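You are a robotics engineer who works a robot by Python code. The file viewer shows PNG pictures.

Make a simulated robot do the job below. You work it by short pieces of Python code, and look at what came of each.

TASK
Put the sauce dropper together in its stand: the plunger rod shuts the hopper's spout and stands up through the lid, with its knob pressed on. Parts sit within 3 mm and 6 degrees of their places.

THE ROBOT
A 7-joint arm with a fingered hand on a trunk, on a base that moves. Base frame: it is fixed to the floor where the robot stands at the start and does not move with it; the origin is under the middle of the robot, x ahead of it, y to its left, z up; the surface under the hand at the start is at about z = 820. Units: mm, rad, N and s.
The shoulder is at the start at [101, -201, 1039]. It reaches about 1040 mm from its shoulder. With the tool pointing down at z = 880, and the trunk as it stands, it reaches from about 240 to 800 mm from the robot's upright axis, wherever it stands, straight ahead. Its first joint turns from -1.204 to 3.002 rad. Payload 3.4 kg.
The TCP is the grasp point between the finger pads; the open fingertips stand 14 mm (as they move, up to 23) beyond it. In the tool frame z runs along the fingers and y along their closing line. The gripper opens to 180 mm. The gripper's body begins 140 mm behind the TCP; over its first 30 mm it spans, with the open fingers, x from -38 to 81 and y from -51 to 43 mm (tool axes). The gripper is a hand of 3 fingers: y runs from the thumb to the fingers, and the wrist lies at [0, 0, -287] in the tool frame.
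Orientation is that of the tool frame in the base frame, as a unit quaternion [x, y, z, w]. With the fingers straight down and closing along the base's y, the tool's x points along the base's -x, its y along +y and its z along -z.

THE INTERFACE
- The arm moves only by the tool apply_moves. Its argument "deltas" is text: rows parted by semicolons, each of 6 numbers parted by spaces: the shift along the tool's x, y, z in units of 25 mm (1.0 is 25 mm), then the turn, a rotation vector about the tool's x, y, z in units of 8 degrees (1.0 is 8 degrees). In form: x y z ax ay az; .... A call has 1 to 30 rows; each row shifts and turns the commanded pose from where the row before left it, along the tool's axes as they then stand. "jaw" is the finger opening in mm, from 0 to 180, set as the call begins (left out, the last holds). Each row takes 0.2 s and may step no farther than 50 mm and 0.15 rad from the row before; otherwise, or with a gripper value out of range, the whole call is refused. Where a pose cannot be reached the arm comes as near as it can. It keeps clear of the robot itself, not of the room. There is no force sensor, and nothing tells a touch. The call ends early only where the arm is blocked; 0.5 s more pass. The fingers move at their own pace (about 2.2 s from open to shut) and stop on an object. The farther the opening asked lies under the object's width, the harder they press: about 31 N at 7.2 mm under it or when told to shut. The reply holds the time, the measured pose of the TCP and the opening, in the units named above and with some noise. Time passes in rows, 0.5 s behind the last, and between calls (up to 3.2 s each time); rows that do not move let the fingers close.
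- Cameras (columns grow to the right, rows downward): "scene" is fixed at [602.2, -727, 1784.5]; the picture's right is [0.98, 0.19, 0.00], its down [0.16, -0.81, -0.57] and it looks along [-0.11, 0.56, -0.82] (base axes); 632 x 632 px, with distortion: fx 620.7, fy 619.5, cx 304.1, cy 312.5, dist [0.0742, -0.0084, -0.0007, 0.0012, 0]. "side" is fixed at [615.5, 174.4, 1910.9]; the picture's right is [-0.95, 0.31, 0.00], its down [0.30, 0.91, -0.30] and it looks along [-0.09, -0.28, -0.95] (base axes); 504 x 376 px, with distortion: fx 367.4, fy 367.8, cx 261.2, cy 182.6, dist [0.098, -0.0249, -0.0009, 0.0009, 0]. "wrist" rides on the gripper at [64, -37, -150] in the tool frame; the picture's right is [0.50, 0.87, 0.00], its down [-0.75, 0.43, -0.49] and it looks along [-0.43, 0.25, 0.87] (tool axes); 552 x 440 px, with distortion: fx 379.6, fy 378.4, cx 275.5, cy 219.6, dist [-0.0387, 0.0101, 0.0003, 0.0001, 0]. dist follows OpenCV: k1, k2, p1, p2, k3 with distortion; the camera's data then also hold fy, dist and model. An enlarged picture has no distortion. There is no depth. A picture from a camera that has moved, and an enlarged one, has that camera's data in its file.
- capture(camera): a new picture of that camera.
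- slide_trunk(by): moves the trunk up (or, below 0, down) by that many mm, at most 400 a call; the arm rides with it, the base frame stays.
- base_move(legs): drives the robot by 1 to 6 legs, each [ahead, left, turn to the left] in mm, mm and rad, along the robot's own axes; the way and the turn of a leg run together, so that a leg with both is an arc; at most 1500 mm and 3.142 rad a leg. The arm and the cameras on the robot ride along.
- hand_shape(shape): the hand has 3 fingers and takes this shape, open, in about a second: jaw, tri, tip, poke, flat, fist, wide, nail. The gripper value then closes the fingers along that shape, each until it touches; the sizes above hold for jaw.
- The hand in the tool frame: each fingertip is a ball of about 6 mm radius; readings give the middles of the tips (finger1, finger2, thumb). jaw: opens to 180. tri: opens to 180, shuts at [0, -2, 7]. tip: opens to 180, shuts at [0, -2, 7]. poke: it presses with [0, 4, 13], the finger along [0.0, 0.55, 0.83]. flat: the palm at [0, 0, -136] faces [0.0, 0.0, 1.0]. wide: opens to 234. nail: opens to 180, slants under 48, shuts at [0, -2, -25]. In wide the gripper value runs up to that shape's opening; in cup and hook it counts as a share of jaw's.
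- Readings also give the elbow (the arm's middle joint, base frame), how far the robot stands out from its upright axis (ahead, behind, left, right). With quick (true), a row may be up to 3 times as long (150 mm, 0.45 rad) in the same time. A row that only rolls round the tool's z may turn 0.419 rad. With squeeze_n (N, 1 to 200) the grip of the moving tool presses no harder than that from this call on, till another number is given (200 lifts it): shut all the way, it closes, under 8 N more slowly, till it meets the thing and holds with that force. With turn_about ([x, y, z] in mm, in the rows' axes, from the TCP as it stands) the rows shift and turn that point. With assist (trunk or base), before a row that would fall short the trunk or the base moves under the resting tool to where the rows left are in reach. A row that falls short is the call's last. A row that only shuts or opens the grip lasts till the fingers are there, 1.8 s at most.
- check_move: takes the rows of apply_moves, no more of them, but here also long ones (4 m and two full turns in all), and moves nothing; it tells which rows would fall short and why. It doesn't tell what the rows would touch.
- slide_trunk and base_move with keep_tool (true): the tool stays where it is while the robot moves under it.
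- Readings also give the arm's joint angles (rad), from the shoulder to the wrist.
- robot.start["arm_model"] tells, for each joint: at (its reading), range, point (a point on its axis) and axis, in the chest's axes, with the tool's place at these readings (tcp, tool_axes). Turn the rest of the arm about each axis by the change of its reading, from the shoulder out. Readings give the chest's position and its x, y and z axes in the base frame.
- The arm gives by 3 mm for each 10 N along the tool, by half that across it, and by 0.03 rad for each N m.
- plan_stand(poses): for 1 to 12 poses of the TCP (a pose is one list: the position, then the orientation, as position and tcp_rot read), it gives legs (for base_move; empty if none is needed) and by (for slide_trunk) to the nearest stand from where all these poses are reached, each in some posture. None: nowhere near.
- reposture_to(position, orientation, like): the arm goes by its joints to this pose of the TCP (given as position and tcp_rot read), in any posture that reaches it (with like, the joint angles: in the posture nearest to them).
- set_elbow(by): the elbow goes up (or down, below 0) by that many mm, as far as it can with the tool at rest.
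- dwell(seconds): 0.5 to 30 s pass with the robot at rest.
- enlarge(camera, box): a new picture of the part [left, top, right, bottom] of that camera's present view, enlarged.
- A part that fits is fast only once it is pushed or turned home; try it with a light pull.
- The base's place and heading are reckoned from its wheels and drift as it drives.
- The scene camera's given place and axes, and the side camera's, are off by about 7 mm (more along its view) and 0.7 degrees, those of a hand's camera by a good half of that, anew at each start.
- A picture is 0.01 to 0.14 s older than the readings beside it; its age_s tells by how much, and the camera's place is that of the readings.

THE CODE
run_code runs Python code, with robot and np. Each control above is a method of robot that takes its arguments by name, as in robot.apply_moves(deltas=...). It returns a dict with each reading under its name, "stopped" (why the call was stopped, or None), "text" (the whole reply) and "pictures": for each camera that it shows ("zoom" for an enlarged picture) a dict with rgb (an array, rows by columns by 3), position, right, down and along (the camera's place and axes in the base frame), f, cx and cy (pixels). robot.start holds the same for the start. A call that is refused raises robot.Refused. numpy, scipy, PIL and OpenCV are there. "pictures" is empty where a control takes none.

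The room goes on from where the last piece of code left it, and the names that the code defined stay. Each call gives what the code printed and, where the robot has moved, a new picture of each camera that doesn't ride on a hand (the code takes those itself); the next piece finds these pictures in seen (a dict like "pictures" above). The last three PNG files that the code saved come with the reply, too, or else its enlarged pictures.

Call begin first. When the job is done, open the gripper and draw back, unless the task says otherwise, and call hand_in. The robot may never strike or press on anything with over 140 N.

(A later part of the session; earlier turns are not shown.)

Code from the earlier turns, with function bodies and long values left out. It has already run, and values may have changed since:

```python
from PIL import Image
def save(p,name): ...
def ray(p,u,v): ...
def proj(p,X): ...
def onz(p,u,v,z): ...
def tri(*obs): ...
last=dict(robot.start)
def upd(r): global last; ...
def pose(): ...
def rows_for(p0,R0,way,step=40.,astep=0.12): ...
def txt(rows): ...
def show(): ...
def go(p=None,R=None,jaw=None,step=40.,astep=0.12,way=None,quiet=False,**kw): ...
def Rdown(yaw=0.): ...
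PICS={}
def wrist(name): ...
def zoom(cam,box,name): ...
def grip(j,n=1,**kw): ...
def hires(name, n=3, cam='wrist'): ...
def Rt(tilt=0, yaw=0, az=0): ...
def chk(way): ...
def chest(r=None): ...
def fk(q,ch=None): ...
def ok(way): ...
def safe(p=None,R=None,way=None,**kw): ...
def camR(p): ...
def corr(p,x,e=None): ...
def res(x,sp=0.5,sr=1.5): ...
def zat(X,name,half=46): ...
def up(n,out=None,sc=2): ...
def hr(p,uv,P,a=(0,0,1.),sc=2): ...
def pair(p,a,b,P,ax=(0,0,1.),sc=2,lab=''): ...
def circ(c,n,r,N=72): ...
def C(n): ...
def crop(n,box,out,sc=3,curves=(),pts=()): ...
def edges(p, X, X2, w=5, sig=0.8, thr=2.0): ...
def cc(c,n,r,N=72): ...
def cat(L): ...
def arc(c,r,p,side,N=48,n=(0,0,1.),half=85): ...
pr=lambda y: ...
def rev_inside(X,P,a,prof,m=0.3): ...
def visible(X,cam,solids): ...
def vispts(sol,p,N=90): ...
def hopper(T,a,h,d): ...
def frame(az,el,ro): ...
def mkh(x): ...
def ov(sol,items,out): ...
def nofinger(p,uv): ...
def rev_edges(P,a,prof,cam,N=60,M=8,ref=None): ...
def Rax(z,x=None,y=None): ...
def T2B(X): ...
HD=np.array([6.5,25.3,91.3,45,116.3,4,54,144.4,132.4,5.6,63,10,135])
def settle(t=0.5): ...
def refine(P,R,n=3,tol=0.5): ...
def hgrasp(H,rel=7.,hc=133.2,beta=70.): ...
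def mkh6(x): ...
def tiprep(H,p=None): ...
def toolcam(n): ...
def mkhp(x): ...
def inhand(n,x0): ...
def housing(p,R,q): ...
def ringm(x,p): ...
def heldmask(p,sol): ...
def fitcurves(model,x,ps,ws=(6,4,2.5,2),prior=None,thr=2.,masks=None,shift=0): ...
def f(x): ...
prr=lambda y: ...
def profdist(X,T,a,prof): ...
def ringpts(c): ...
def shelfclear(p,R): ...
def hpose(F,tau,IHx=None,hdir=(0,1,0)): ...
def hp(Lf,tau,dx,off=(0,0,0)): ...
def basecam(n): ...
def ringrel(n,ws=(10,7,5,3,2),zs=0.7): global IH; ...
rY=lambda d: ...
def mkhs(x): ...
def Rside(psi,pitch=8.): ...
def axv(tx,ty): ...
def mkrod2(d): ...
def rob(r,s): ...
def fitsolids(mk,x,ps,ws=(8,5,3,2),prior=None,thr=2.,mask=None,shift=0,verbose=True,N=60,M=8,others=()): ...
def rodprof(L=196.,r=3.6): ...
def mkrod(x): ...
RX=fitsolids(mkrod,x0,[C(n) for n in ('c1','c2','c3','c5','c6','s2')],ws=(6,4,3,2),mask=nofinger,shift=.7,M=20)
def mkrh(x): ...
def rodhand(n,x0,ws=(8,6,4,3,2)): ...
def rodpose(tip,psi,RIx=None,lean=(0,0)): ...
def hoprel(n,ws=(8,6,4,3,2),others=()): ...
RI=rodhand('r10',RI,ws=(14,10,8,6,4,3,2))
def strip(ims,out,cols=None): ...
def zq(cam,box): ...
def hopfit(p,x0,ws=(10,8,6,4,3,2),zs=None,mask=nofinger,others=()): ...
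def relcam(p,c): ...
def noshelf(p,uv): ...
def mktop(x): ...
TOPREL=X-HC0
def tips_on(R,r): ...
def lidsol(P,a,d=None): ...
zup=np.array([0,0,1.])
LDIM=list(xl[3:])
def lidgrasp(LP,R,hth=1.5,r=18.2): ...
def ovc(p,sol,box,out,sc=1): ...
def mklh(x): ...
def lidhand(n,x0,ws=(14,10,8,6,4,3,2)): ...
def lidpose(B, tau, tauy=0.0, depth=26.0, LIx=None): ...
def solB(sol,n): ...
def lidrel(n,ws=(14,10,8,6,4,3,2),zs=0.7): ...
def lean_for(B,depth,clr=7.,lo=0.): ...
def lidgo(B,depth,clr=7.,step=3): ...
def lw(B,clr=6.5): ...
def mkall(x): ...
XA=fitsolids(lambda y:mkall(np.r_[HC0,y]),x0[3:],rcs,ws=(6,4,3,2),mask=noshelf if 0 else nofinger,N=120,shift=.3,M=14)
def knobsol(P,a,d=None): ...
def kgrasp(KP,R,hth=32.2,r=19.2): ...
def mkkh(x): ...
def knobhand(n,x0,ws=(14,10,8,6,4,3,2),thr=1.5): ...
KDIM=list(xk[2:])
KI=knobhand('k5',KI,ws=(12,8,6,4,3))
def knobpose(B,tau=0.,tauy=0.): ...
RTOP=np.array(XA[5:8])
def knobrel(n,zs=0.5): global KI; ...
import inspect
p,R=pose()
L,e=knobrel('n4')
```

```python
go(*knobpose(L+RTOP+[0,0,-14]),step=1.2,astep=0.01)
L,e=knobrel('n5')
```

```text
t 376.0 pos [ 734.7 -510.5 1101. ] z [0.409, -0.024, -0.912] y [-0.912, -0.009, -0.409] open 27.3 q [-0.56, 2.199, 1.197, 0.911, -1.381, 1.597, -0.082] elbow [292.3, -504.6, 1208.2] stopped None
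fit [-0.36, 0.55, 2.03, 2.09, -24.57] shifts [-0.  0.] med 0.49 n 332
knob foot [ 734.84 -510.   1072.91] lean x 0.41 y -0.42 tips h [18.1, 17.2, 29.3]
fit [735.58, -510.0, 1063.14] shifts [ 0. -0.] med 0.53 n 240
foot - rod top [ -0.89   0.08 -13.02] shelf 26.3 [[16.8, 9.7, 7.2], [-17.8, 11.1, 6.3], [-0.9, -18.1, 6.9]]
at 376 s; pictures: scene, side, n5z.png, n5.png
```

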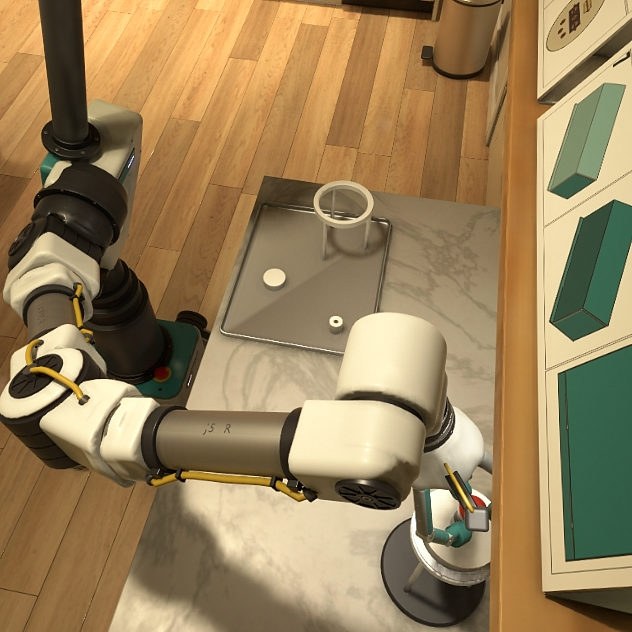

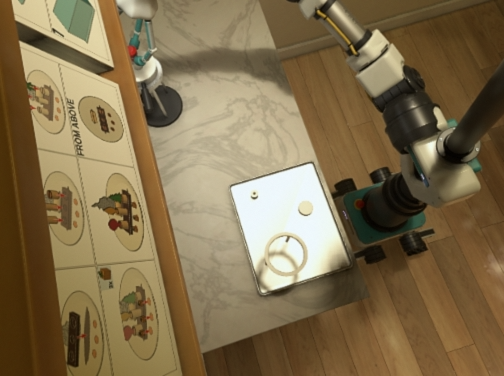

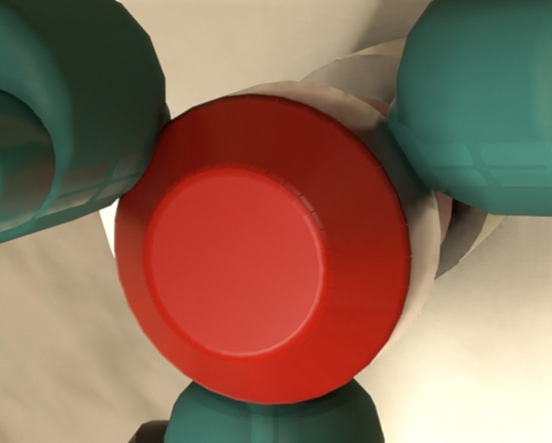

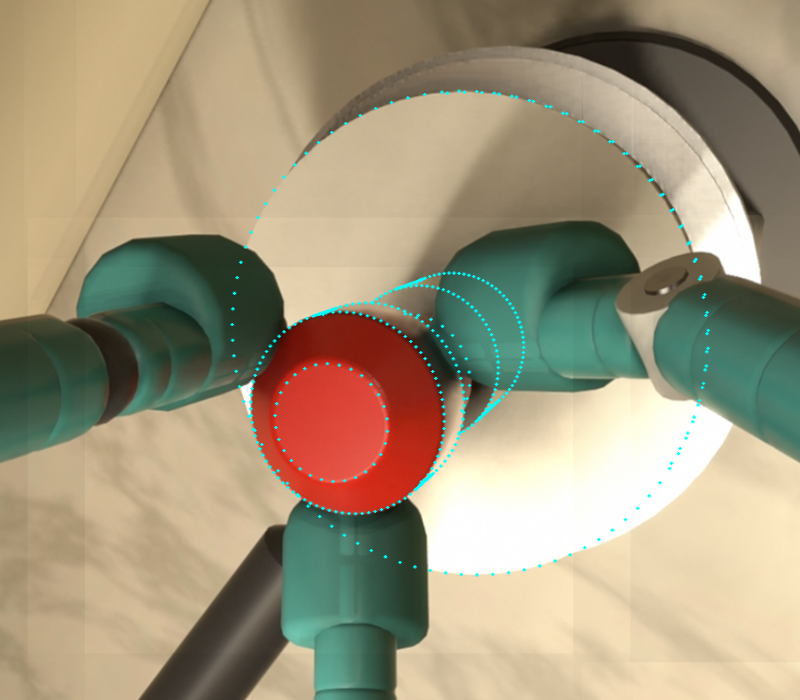

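```python
go(*knobpose(L+RTOP+[0.4,0,-16.5]),step=1.2,astep=0.01)
L,e=knobrel('n6')
```

```text
t 377.0 pos [ 734.8 -509.2 1098.3] z [0.423, -0.031, -0.906] y [-0.906, -0.016, -0.422] open 26.2 q [-0.557, 2.187, 1.194, 0.944, -1.391, 1.576, -0.068] elbow [290.1, -509.4, 1205.4] stopped None
fit [-0.46, -0.34, 0.12, 2.07, -24.15] shifts [-0.  0.] med 0.54 n 318
knob foot [ 735.55 -508.79 1072.33] lean x -0.85 y 0.11 tips h [16.5, 15.3, 27.1]
fit [735.38, -509.4, 1063.14] shifts [ 0. -0.] med 0.38 n 258
foot - rod top [  0.01   0.69 -13.61] shelf 31.2 [[16.2, 8.9, 7.0], [-15.6, 10.1, 6.6], [-0.9, -18.1, 6.9]]
at 377 s; pictures: scene, side, n6z.png, n6.png
```

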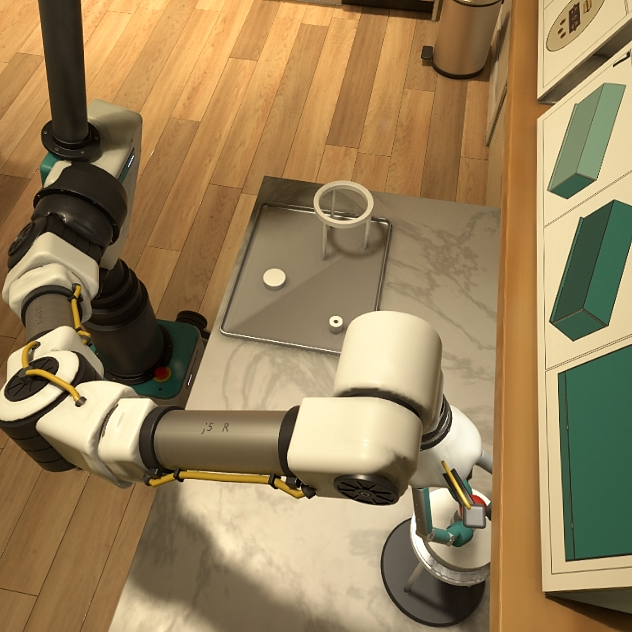

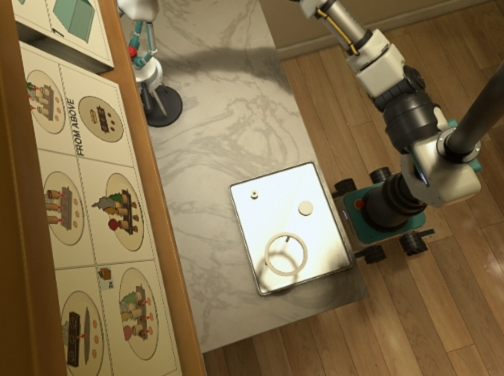

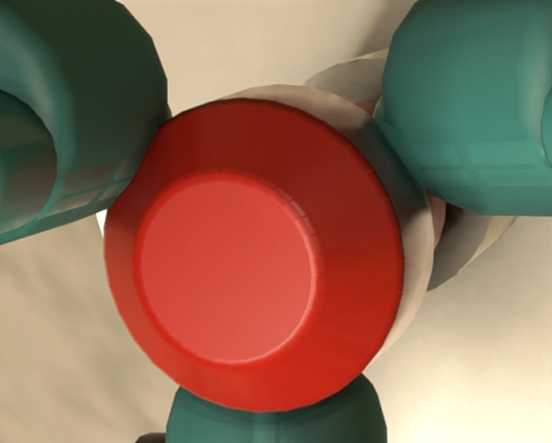

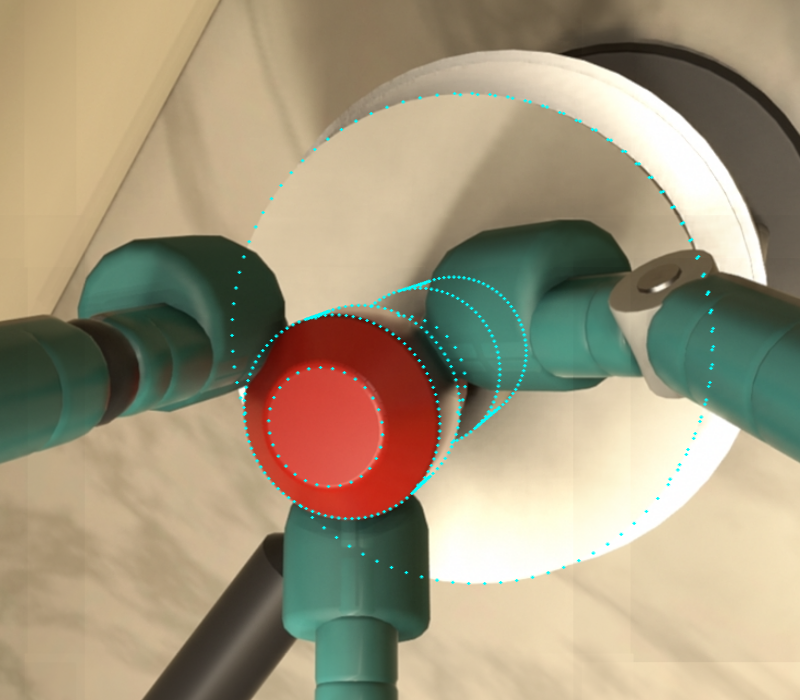

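```python
grip(60,3)
settle(0.5)
print(XA)
hires('o1',3)
show()
```

```text
60 -> 60.1 [[31.2, 18.6, 7.0], [-30.5, 17.9, 7.7], [-0.2, -36.1, 6.6]] None
[-0.51  0.5  54.1   0.    0.    0.15 -0.08 22.8 ]
t 379.3 pos [ 734.8 -509.5 1096.6] z [0.42, -0.034, -0.907] y [-0.908, -0.018, -0.42] open 60.1 q [-0.557, 2.185, 1.192, 0.948, -1.393, 1.576, -0.066] elbow [287.7, -509.8, 1204.7] stopped None
at 379 s; pictures: scene, side, o1.png
```

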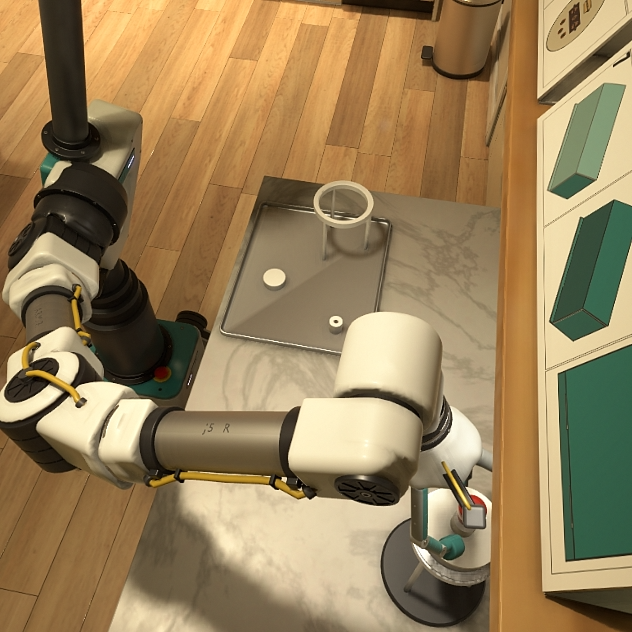

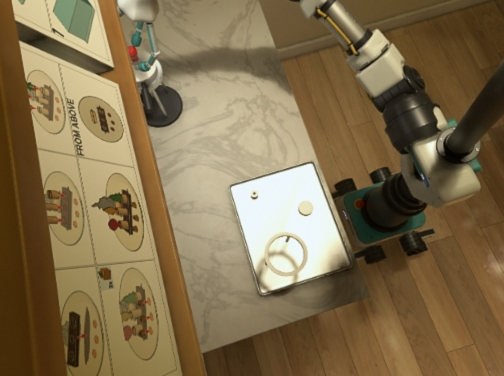

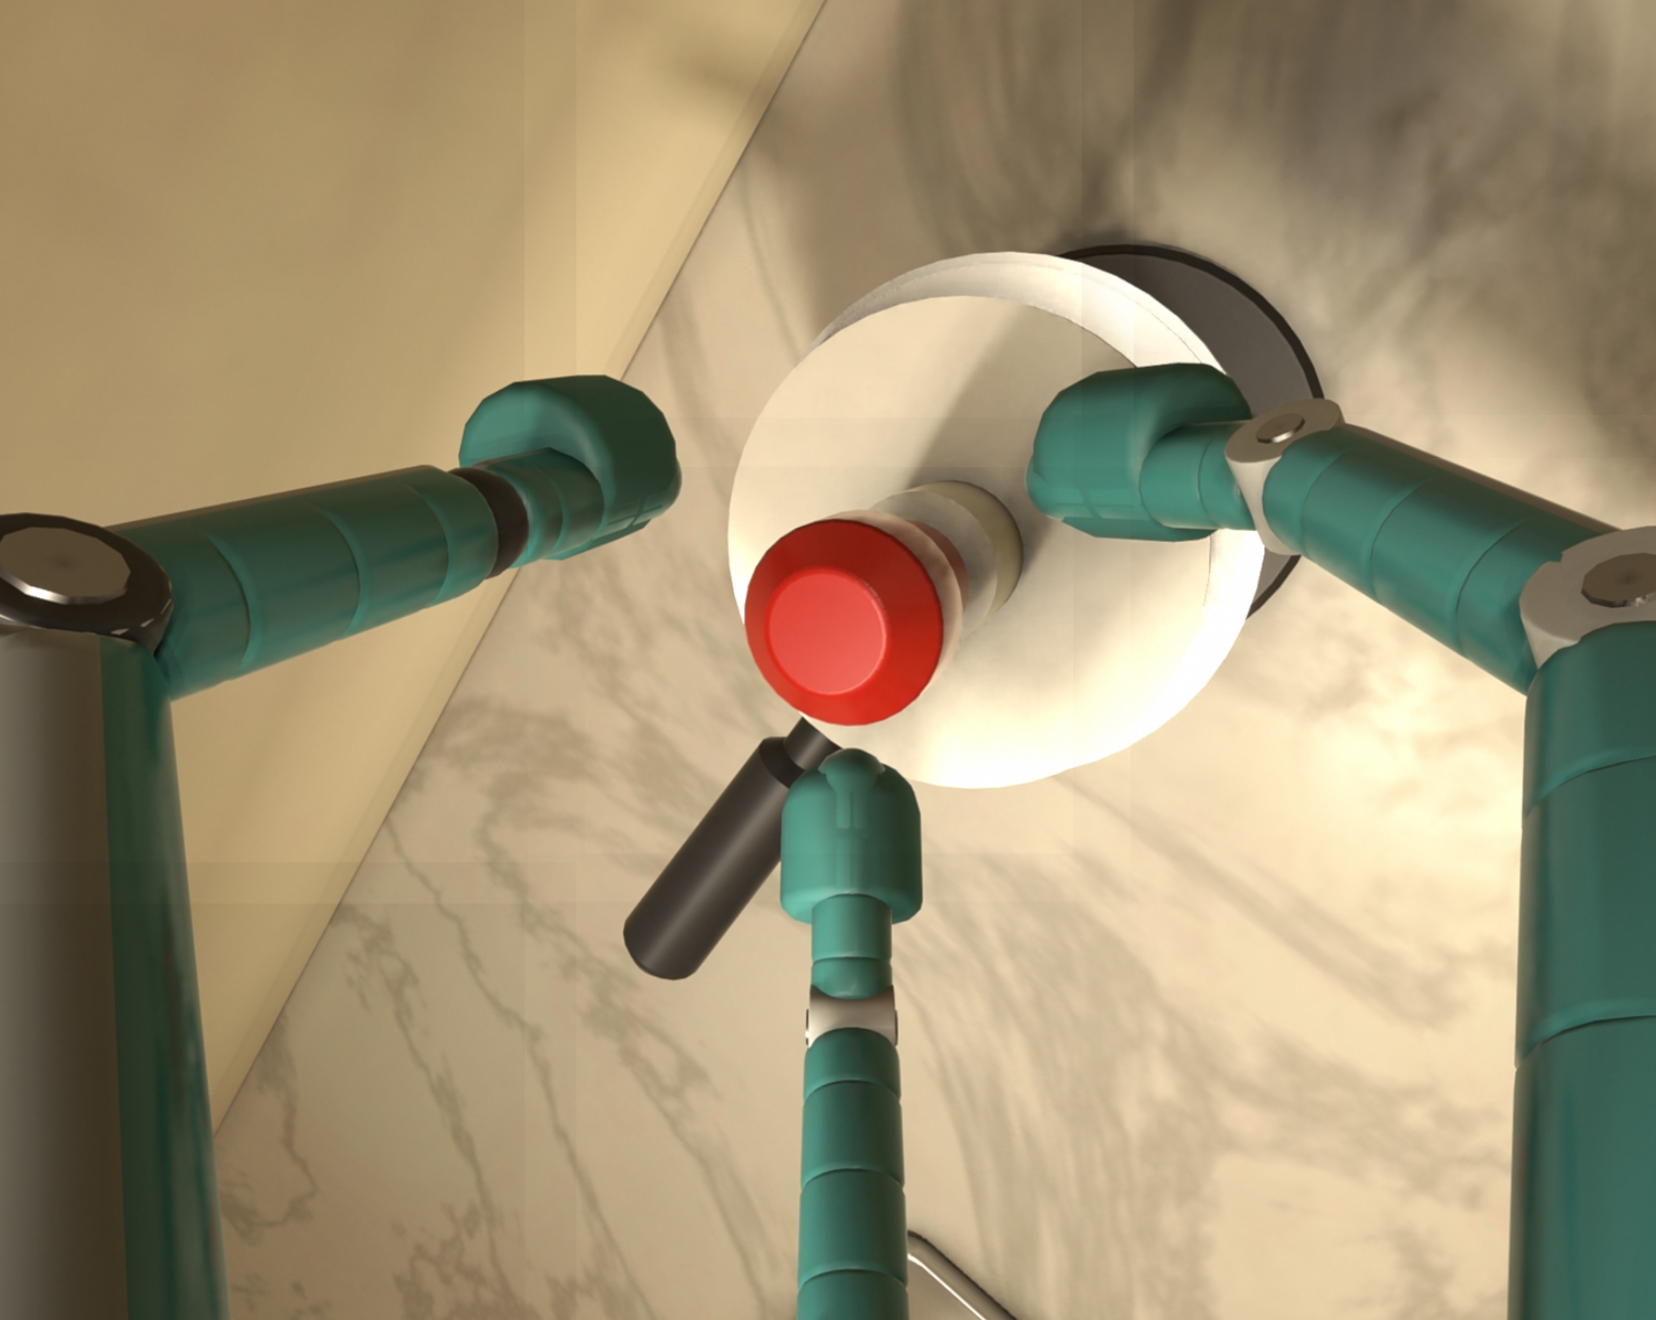

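```python
def mkkl(x):
    # lid boss top(3), knob foot offset(3), knob tilt(2)
    return lidsol(x[:3],zup)[:1]+knobsol(x[:3]+x[3:6],axv(x[6],x[7]))
def kl(n,x0,box=[500,200,1300,900],ws=(10,8,6,4,3,2)):
    p=basecam(n)
    x=fitsolids(mkkl,x0,[p],ws=ws,mask=nofinger,N=200,prior=lambda y:np.r_[y[3:5]/0.4*3,y[6:8]/1.0*2])
    ovc(p,mkkl(x),box,n);return x
KL=kl('o1',np.r_[L,0,0,9.2,0,0])
p,R=pose()
for dz in (0,10,20,30,40):
    print(dz,[round(shelfclear(p+[0,0,dz],Rt(t,90)),1) for t in (21,23,25,27,29,31)])
```

```text
fit [735.08, -509.36, 1062.77, -0.39, 0.14, 9.75, -1.17, -0.07] shifts [-0.  0.] med 0.25 n 820
0 [np.float64(14.7), np.float64(23.3), np.float64(31.9), np.float64(40.7), np.float64(49.4), np.float64(58.1)]
10 [np.float64(10.0), np.float64(18.8), np.float64(27.5), np.float64(36.2), np.float64(44.9), np.float64(53.6)]
20 [np.float64(7.0), np.float64(15.6), np.float64(24.2), np.float64(32.8), np.float64(41.4), np.float64(49.9)]
30 [np.float64(5.8), np.float64(14.0), np.float64(22.3), np.float64(30.6), np.float64(38.9), np.float64(47.2)]
40 [np.float64(5.4), np.float64(12.5), np.float64(19.6), np.float64(26.9), np.float64(34.2), np.float64(41.5)]
at 379 s; pictures: o1.png
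```

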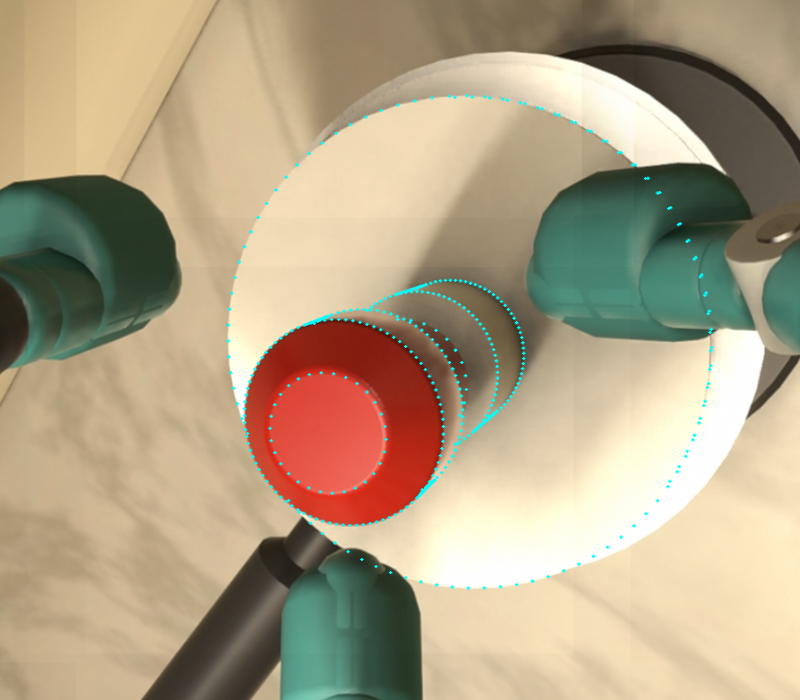

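```python
P_o1,R_o1=pose()
p=P_o1
way=[(p+[0,0,12],Rt(26,90)),(p+[0,0,30],Rt(29,90)),(p+[0,0,50],Rt(33,90))]
print([round(shelfclear(*w),1) for w in way])
safe(way=way,step=10,astep=0.04)
r=upd(robot.hand_shape(shape='poke'));print(r['text'])
settle(0.5)
wrist('pk0');show();print(last['fingertips'])
```

```text
[np.float64(31.1), np.float64(38.9), np.float64(43.8)]
t 381.1 pos [ 736.6 -509.3 1146.9] z [0.546, 0.001, -0.837] y [-0.837, 0.002, -0.546] open 60.1 q [-0.48, 2.143, 1.234, 0.984, -1.391, 1.527, -0.049] elbow [272.0, -520.0, 1205.6] stopped None
clock: 382.7
position: [736.6, -509.1, 1147.3]
tcp_rot: [-0.677, 0.678, -0.201, 0.202]
opening: 0.0
shape: poke
fingertips: [[12.3, 6.8, -41.4], [-12.2, 6.9, -45.7], [-0.5, 5.3, 7.8]]
joint angles: [-0.48, 2.143, 1.234, 0.983, -1.391, 1.529, -0.049]
elbow: [270.3, -518.8, 1205.8]
trunk travel left (down, up): [-150.0, 392.0]
robot x, y, heading: [7.0, -9.8, -0.007]
stands out: [746.0, 264.0, 247.0, 612.0]
chest position: [90.6, -17.0, 1045.5]
chest axes: [[0.962, -0.0048, -0.2729], [0.0067, 1.0, 0.0059], [0.2729, -0.0075, 0.962]]
t 383.2 pos [ 736.7 -509.  1147.2] z [0.546, 0.001, -0.837] y [-0.837, 0.002, -0.546] open 0.0 q [-0.48, 2.143, 1.234, 0.983, -1.391, 1.527, -0.049] elbow [270.3, -518.8, 1205.8] stopped None
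[[14.5, 7.6, -46.3], [-14.2, 7.9, -46.4], [0.3, 0.0, 7.9]]
at 383 s; pictures: scene, side, pk0.png
```

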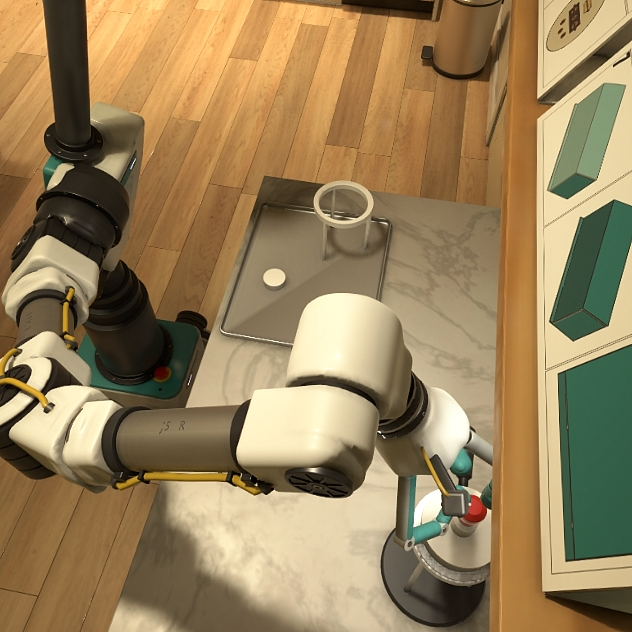

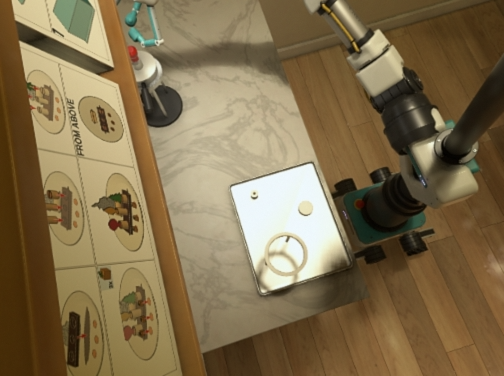

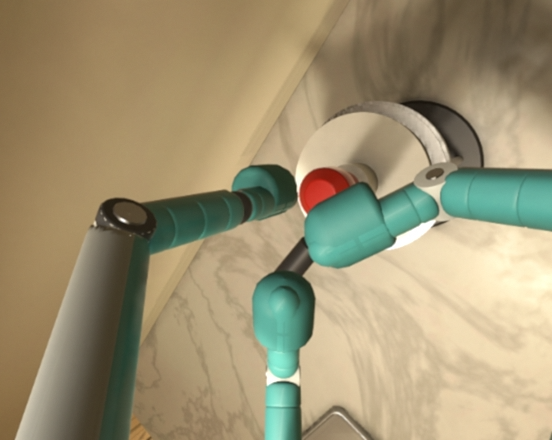

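```python
KT=np.array([735.0,-509.3,1109.3]);Rp=Rt(33,90)
PC=KT+[0,0,6]-Rp.apply([0,0,7.9]);print(PC)
safe(way=[(PC+[0,0,14],Rp),(PC+[0,0,5],Rp)],step=5,astep=0.03)
refine(PC+[0,0,5],Rp,n=2,tol=0.7)
hires('pk1',3)
p=basecam('pk1')
KL1=kl('pk1',KL)
P,R=pose();ball=P+R.apply(last['fingertips'][2]);print('ball',ball,'ball-top',ball-(KL1[:3]+KL1[3:6]+[0,0,36.8]))
```

```text
[ 730.7  -509.3  1121.93]
t 384.7 pos [ 730.2 -509.5 1125.9] z [0.548, -0.001, -0.837] y [-0.837, 0.004, -0.548] open 0.0 q [-0.48, 2.096, 1.218, 1.063, -1.398, 1.501, -0.017] elbow [262.6, -528.7, 1192.9] stopped None
err [ 0.2  -0.2   0.37] ang 0.21
fit [734.63, -509.9, 1062.43, -0.34, 0.13, 9.84, -1.57, 0.02] shifts [-0. -0.] med 0.25 n 494
ball [ 735.21 -509.82 1120.68] ball-top [ 0.93 -0.05 11.61]
at 387 s; pictures: scene, side, pk1.png
```

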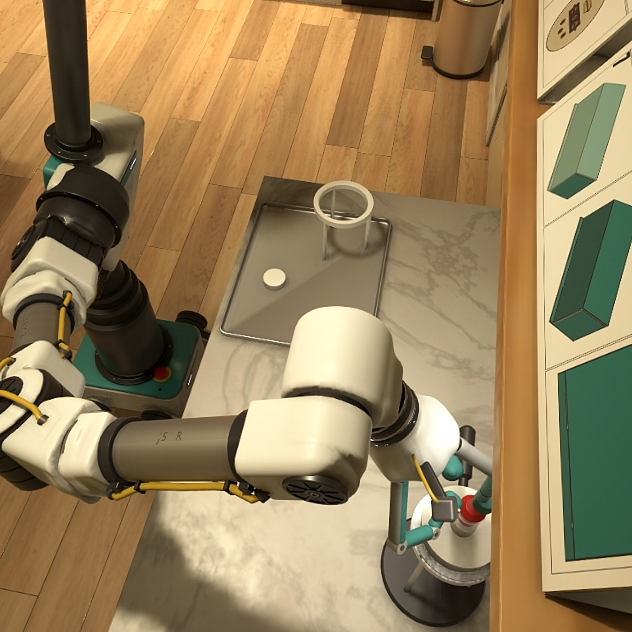

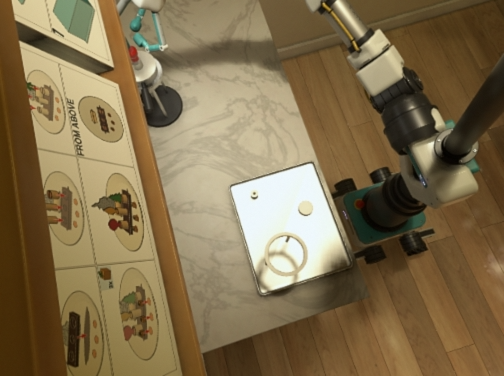

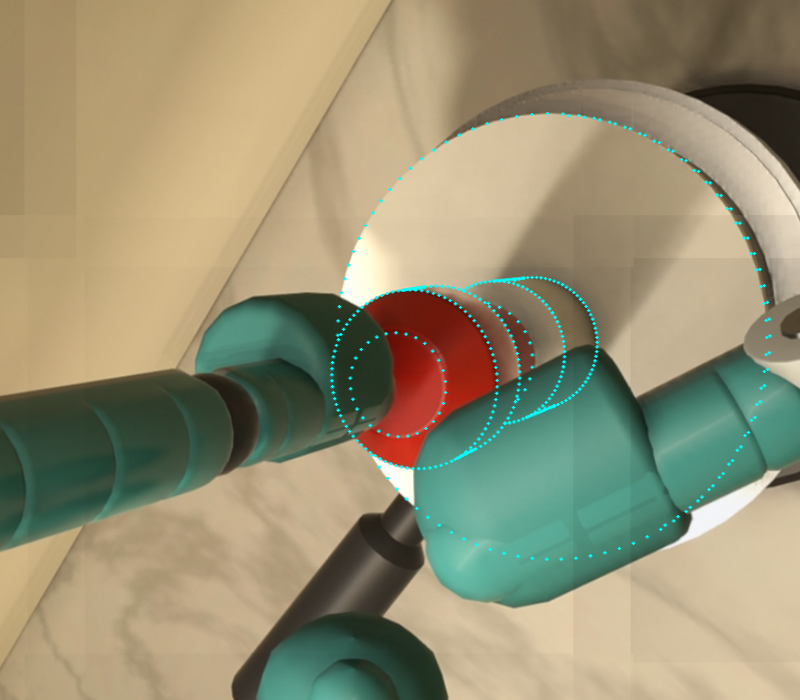

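```python
CUM=np.zeros(3)
def nudge(ds,step=1.5,**kw):
    global CUM
    R=Rp;rows=[]
    for d in ds:
        d=np.array(d,float);n=max(1,int(np.ceil(np.linalg.norm(d)/step)))
        t=R.inv().apply(d/n)/25
        rows+=['%.4f %.4f %.4f 0 0 0'%tuple(t)]*n;CUM=CUM+d
    r=upd(robot.apply_moves(deltas='; '.join(rows),**kw))
    P,R2=pose();print('cum',CUM,'moved',P-PS,'ball',P+R2.apply(last['fingertips'][2]),'tip',last['fingertips'][2],'ang %.2f'%np.degrees((R2.inv()*Rp).magnitude()),r['stopped'])
    return r
PS=pose()[0]
nudge([[-0.8,0,-5.6],[0.8,0,-4.0],[0,0,0]])
hires('pk2',3);KL2=kl('pk2',KL1)
```

```text
cum [ 0.   0.  -9.6] moved [-0.6  0.5 -6.2] ball [ 734.97 -509.07 1116.5 ] tip [0.1, -1.4, 6.4] ang 0.31 None
fit [735.81, -508.73, 1063.67, -0.24, -0.04, 9.64, -1.33, -0.44] shifts [-0.  0.] med 0.24 n 515
at 389 s; pictures: scene, side, pk2.png
```

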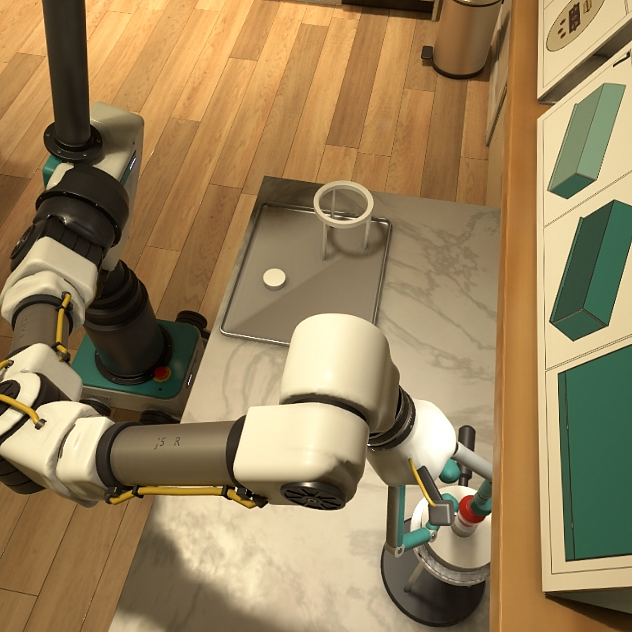

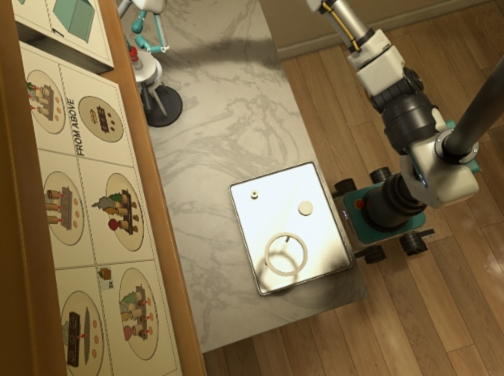

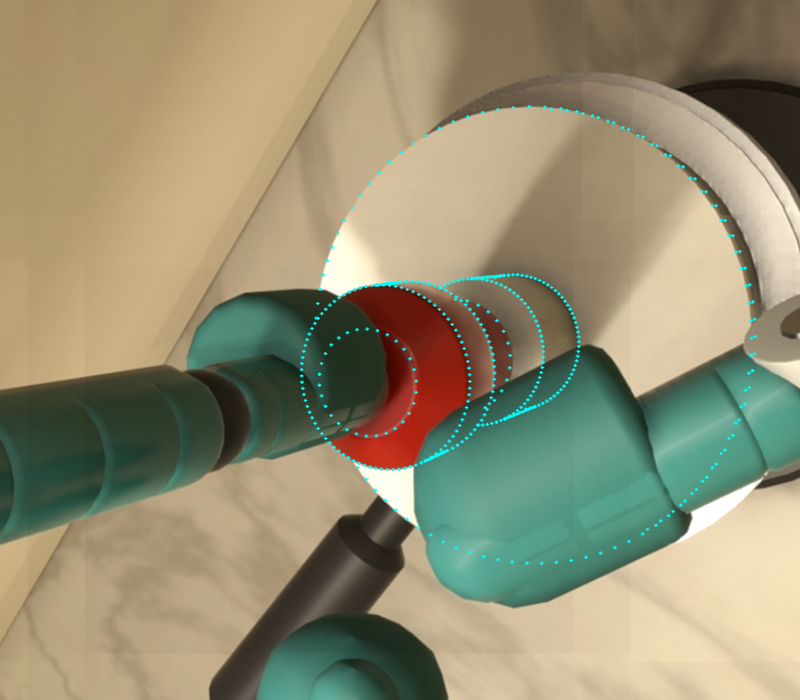

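```python
nudge([[0.9,0,-4.0],[0,0,0]])
hires('pk3',3);KL3=kl('pk3',KL2)
```

```text
cum [  0.9   0.  -13.6] moved [ 0.8  2.  -7.4] ball [ 737.03 -507.75 1113.83] tip [0.3, -1.1, 8.0] ang 0.61 None
fit [736.47, -507.89, 1061.98, 0.04, 0.11, 10.49, -0.24, 0.09] shifts [-0.  0.] med 0.24 n 507
at 390 s; pictures: scene, side, pk3.png
```

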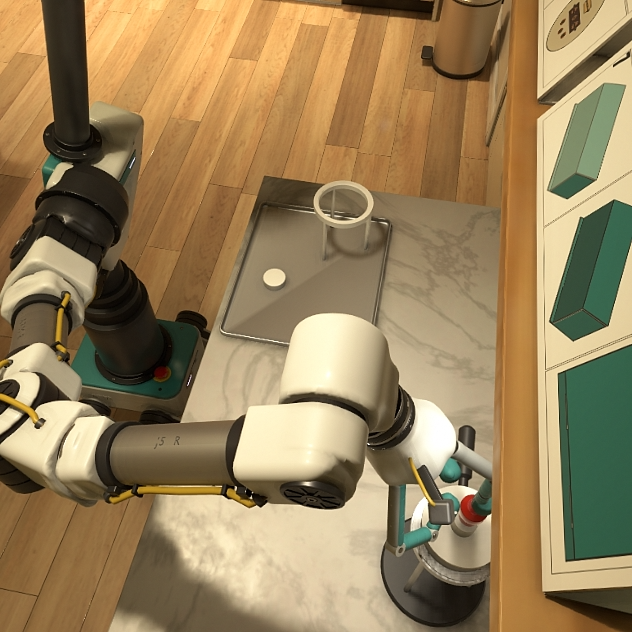

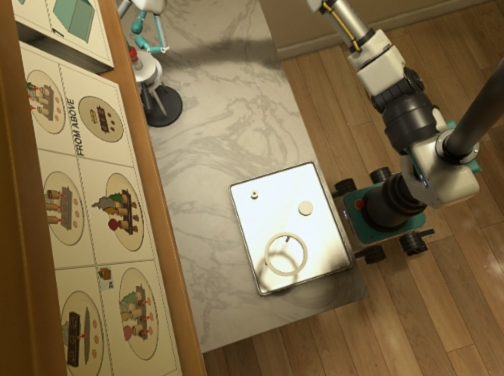

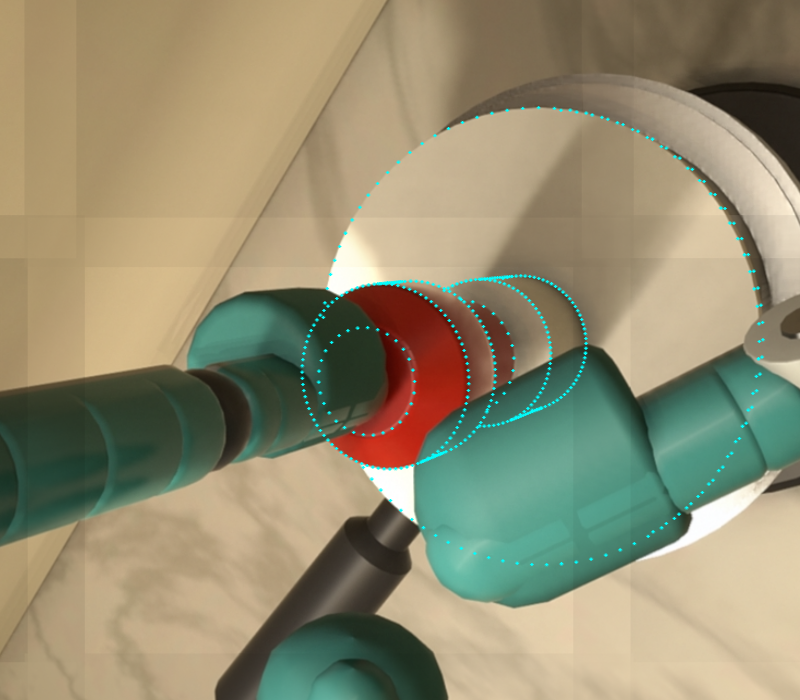

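```python
zoom('wrist',[190,140,350,260],'a1')
nudge([[-1.0,-0.5,2.0],[0,0,0]])
zoom('wrist',[190,140,350,260],'a2')
for i in range(3):
    settle(0.5);P,R=pose();print(P-PS,last['fingertips'][2])
```

```text
cum [ -0.1  -0.5 -11.6] moved [-0.8 -0.5 -6.9] ball [ 733.71 -510.28 1115.47] tip [0.3, -0.3, 6.1] ang 0.46 None
[-1.  -0.9 -6.8] [0.3, -0.3, 6.1]
[-1.  -0.9 -6.8] [0.3, -0.3, 6.1]
[-1.  -0.9 -6.8] [0.3, -0.3, 6.1]
at 392 s; pictures: scene, side, a1.png, a2.png
```

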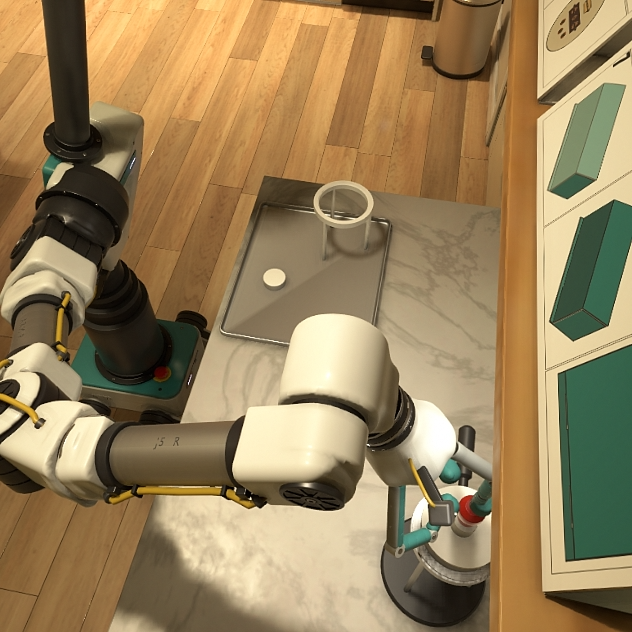

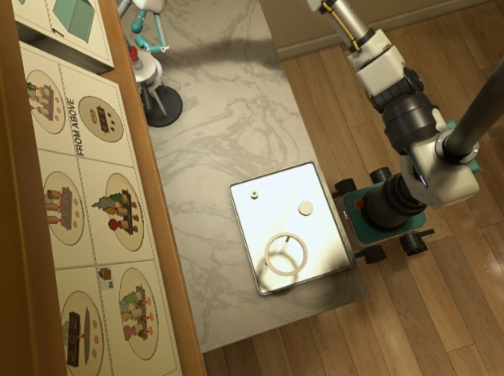

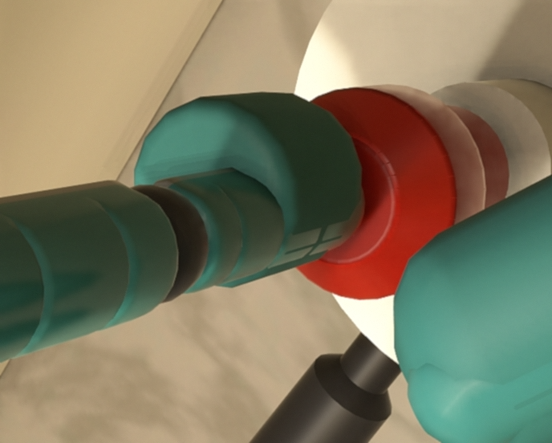

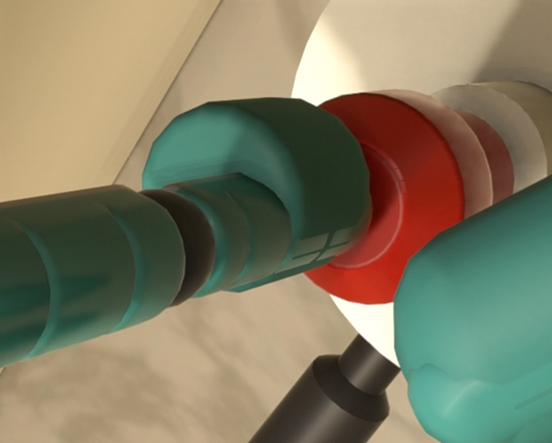

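```python
nudge([[1.6,0.2,-9.0],[0,0,0],[0,0,0]])
hires('pk4',3);KL4=kl('pk4',KL2)
zoom('wrist',[190,140,350,260],'a3')
```

```text
cum [  1.5  -0.3 -20.6] moved [-0.2  1.6 -7.7] ball [ 736.44 -508.05 1113.47] tip [0.2, -1.3, 8.3] ang 1.31 None
fit [736.15, -508.92, 1062.49, -0.01, 0.33, 10.09, -0.13, 0.48] shifts [ 0. -0.] med 0.34 n 515
at 394 s; pictures: scene, side, pk4.png, a3.png
```

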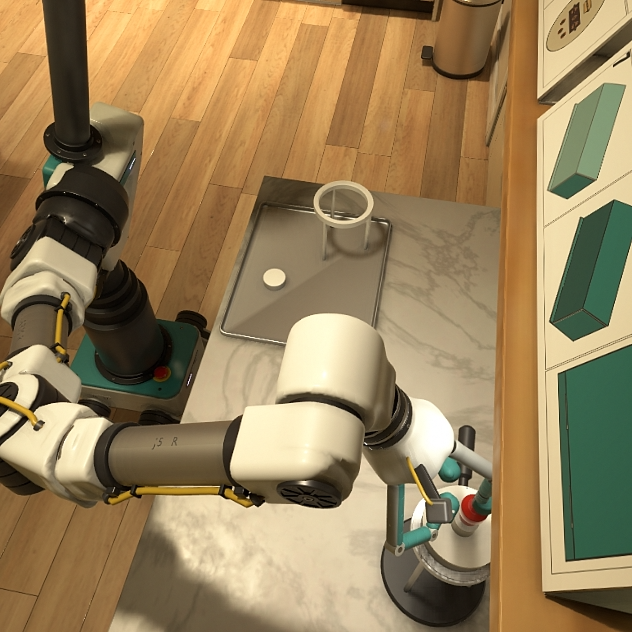

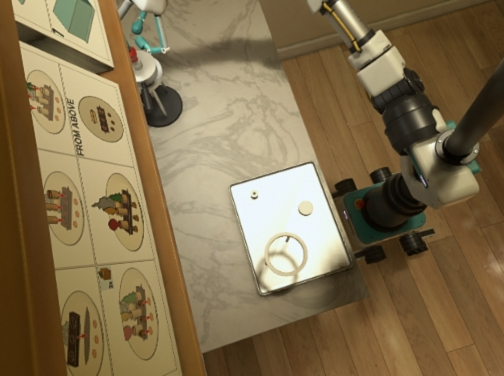

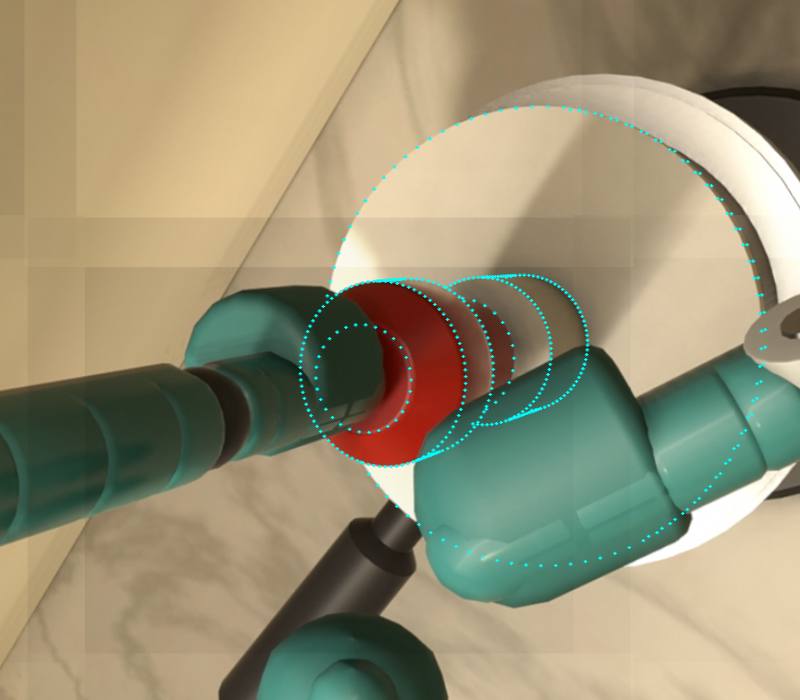

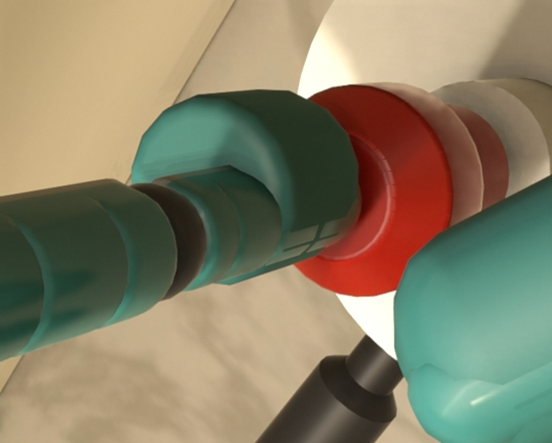

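```python
nudge([[-0.5,0,3.0],[0,0,12.0]],step=3)
cs=robot.capture(camera='side')['pictures']['side']
for P in ([746,-499,1109],[746,-499,1009],[746,-499,900],[746,-499,830]):
    print(proj(cs,np.array([P],float)))
zoom('side',[110,40,194,130],'sd1')
print([k for k in PICS.keys()])
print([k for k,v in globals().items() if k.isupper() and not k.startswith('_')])
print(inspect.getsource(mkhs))
```

```text
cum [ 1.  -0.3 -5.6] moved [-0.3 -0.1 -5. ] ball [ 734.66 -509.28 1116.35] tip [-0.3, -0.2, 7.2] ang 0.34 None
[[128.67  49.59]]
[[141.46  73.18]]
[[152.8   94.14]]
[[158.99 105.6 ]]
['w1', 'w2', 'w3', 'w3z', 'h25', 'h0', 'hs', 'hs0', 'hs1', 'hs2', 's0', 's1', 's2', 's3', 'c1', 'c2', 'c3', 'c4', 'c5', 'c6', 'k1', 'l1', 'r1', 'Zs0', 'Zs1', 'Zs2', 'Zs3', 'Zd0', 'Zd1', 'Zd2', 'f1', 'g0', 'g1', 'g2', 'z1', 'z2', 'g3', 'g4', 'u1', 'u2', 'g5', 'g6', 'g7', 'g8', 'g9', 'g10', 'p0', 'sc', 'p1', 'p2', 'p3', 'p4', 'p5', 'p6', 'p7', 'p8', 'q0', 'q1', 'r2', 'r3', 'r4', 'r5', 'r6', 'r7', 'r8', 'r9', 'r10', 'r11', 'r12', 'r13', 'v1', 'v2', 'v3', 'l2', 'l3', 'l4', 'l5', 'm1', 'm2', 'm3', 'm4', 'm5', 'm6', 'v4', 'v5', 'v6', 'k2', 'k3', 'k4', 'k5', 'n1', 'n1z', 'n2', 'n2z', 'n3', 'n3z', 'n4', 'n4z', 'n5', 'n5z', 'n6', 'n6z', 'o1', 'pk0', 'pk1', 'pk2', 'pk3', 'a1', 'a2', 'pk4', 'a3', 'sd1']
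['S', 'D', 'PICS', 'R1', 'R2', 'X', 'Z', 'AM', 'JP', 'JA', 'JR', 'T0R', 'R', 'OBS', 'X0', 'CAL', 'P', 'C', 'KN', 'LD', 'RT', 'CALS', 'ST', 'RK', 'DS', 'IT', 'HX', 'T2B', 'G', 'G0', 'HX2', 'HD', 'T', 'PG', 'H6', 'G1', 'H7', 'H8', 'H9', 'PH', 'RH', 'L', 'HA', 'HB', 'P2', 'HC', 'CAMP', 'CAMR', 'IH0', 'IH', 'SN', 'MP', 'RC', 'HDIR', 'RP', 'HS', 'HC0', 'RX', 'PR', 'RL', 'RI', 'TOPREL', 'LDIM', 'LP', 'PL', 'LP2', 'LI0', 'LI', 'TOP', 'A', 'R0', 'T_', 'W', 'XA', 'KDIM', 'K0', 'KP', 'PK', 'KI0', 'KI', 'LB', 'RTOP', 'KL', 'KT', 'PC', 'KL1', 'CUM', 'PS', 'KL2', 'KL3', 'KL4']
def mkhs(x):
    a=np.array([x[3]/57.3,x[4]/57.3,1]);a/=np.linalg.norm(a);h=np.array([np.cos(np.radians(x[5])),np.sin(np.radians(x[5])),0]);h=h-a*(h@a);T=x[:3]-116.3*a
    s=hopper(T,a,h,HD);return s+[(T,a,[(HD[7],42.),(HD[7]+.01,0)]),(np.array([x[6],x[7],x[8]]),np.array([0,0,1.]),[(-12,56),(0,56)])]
at 397 s; pictures: scene, side, sd1.png
```

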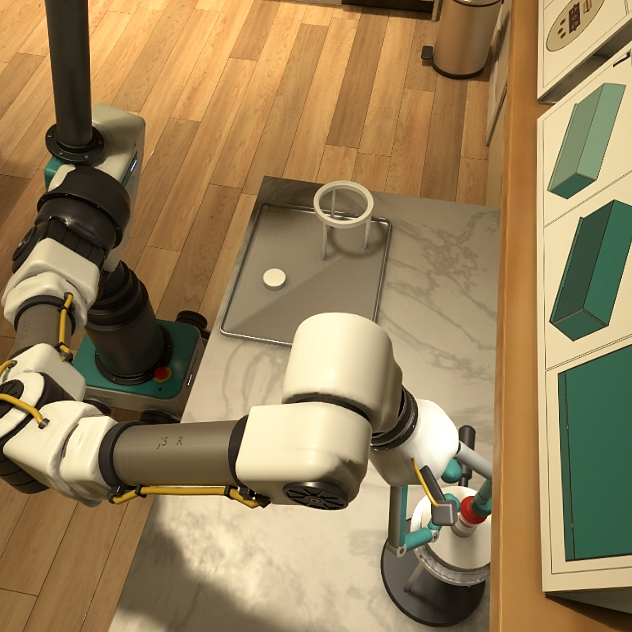

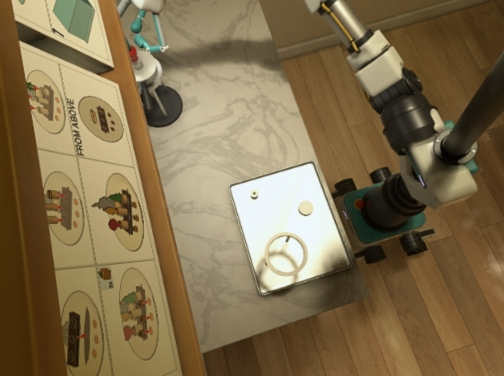

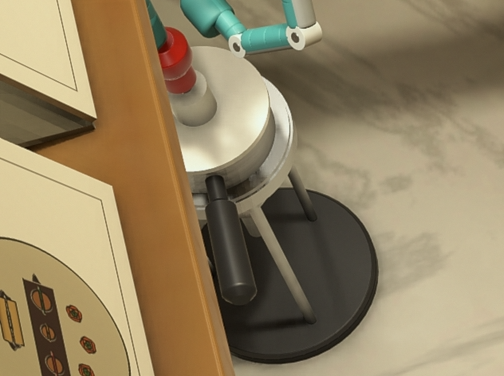

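```python
nudge([[0,0,25.0]],step=6)
ims=[]
for n in ['r2','r4','v1','v2','v3','v4']:
    im=Image.fromarray(np.asarray(PICS[n]['rgb'])).resize((690,550));ims.append(np.asarray(im))
strip(ims,'old',3)
print(RX,RI,TOPREL,HD,KDIM,LDIM)
```

```text
cum [ 1.  -0.3 19.4] moved [-0.3  1.3 17.6] ball [ 734.68 -507.87 1138.96] tip [-0.3, -0.2, 7.2] ang 0.42 None
[ 549.22 -113.06 1018.24    1.97    0.38  194.82  542.57 -114.45  823.29
    3.89] [14.33 -4.55  4.68  1.74 -8.64] [-1.05  1.43 76.83] [  6.5  25.3  91.3  45.  116.3   4.   54.  144.4 132.4   5.6  63.   10.
 135. ] [np.float64(10.767605693829863), np.float64(13.841676960747375), np.float64(19.761866431551045), np.float64(14.827644281485322), np.float64(30.982340715069178), np.float64(36.77767923604793), np.float64(8.39153007735011)] [np.float64(47.008666544286655), np.float64(13.976968534786678), np.float64(22.02303051669155), np.float64(4.067265361186028), np.float64(4.485867417078873)]
at 398 s; pictures: scene, side
```

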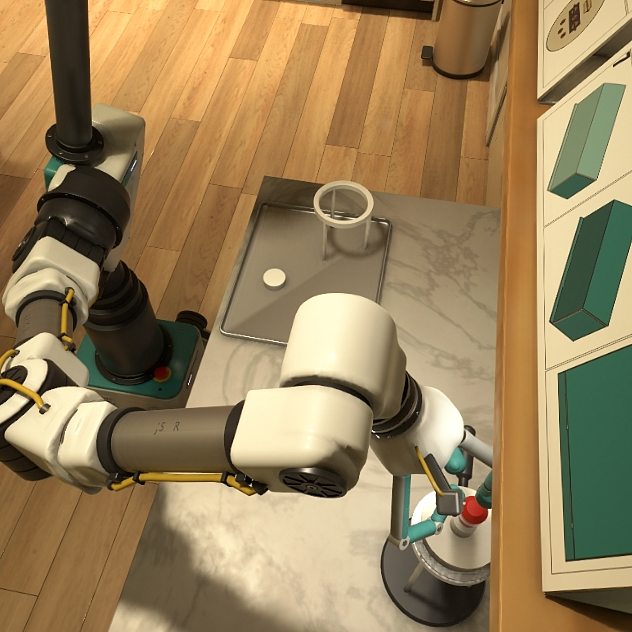

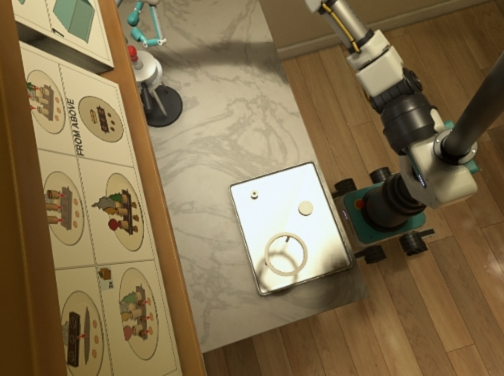

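```python
import os
Image.open('old.png').resize((1800,957)).save('old2.png')
print(os.getcwd())
```

```text
/workdir/runs/start0
at 398 s; pictures: old2.png
```

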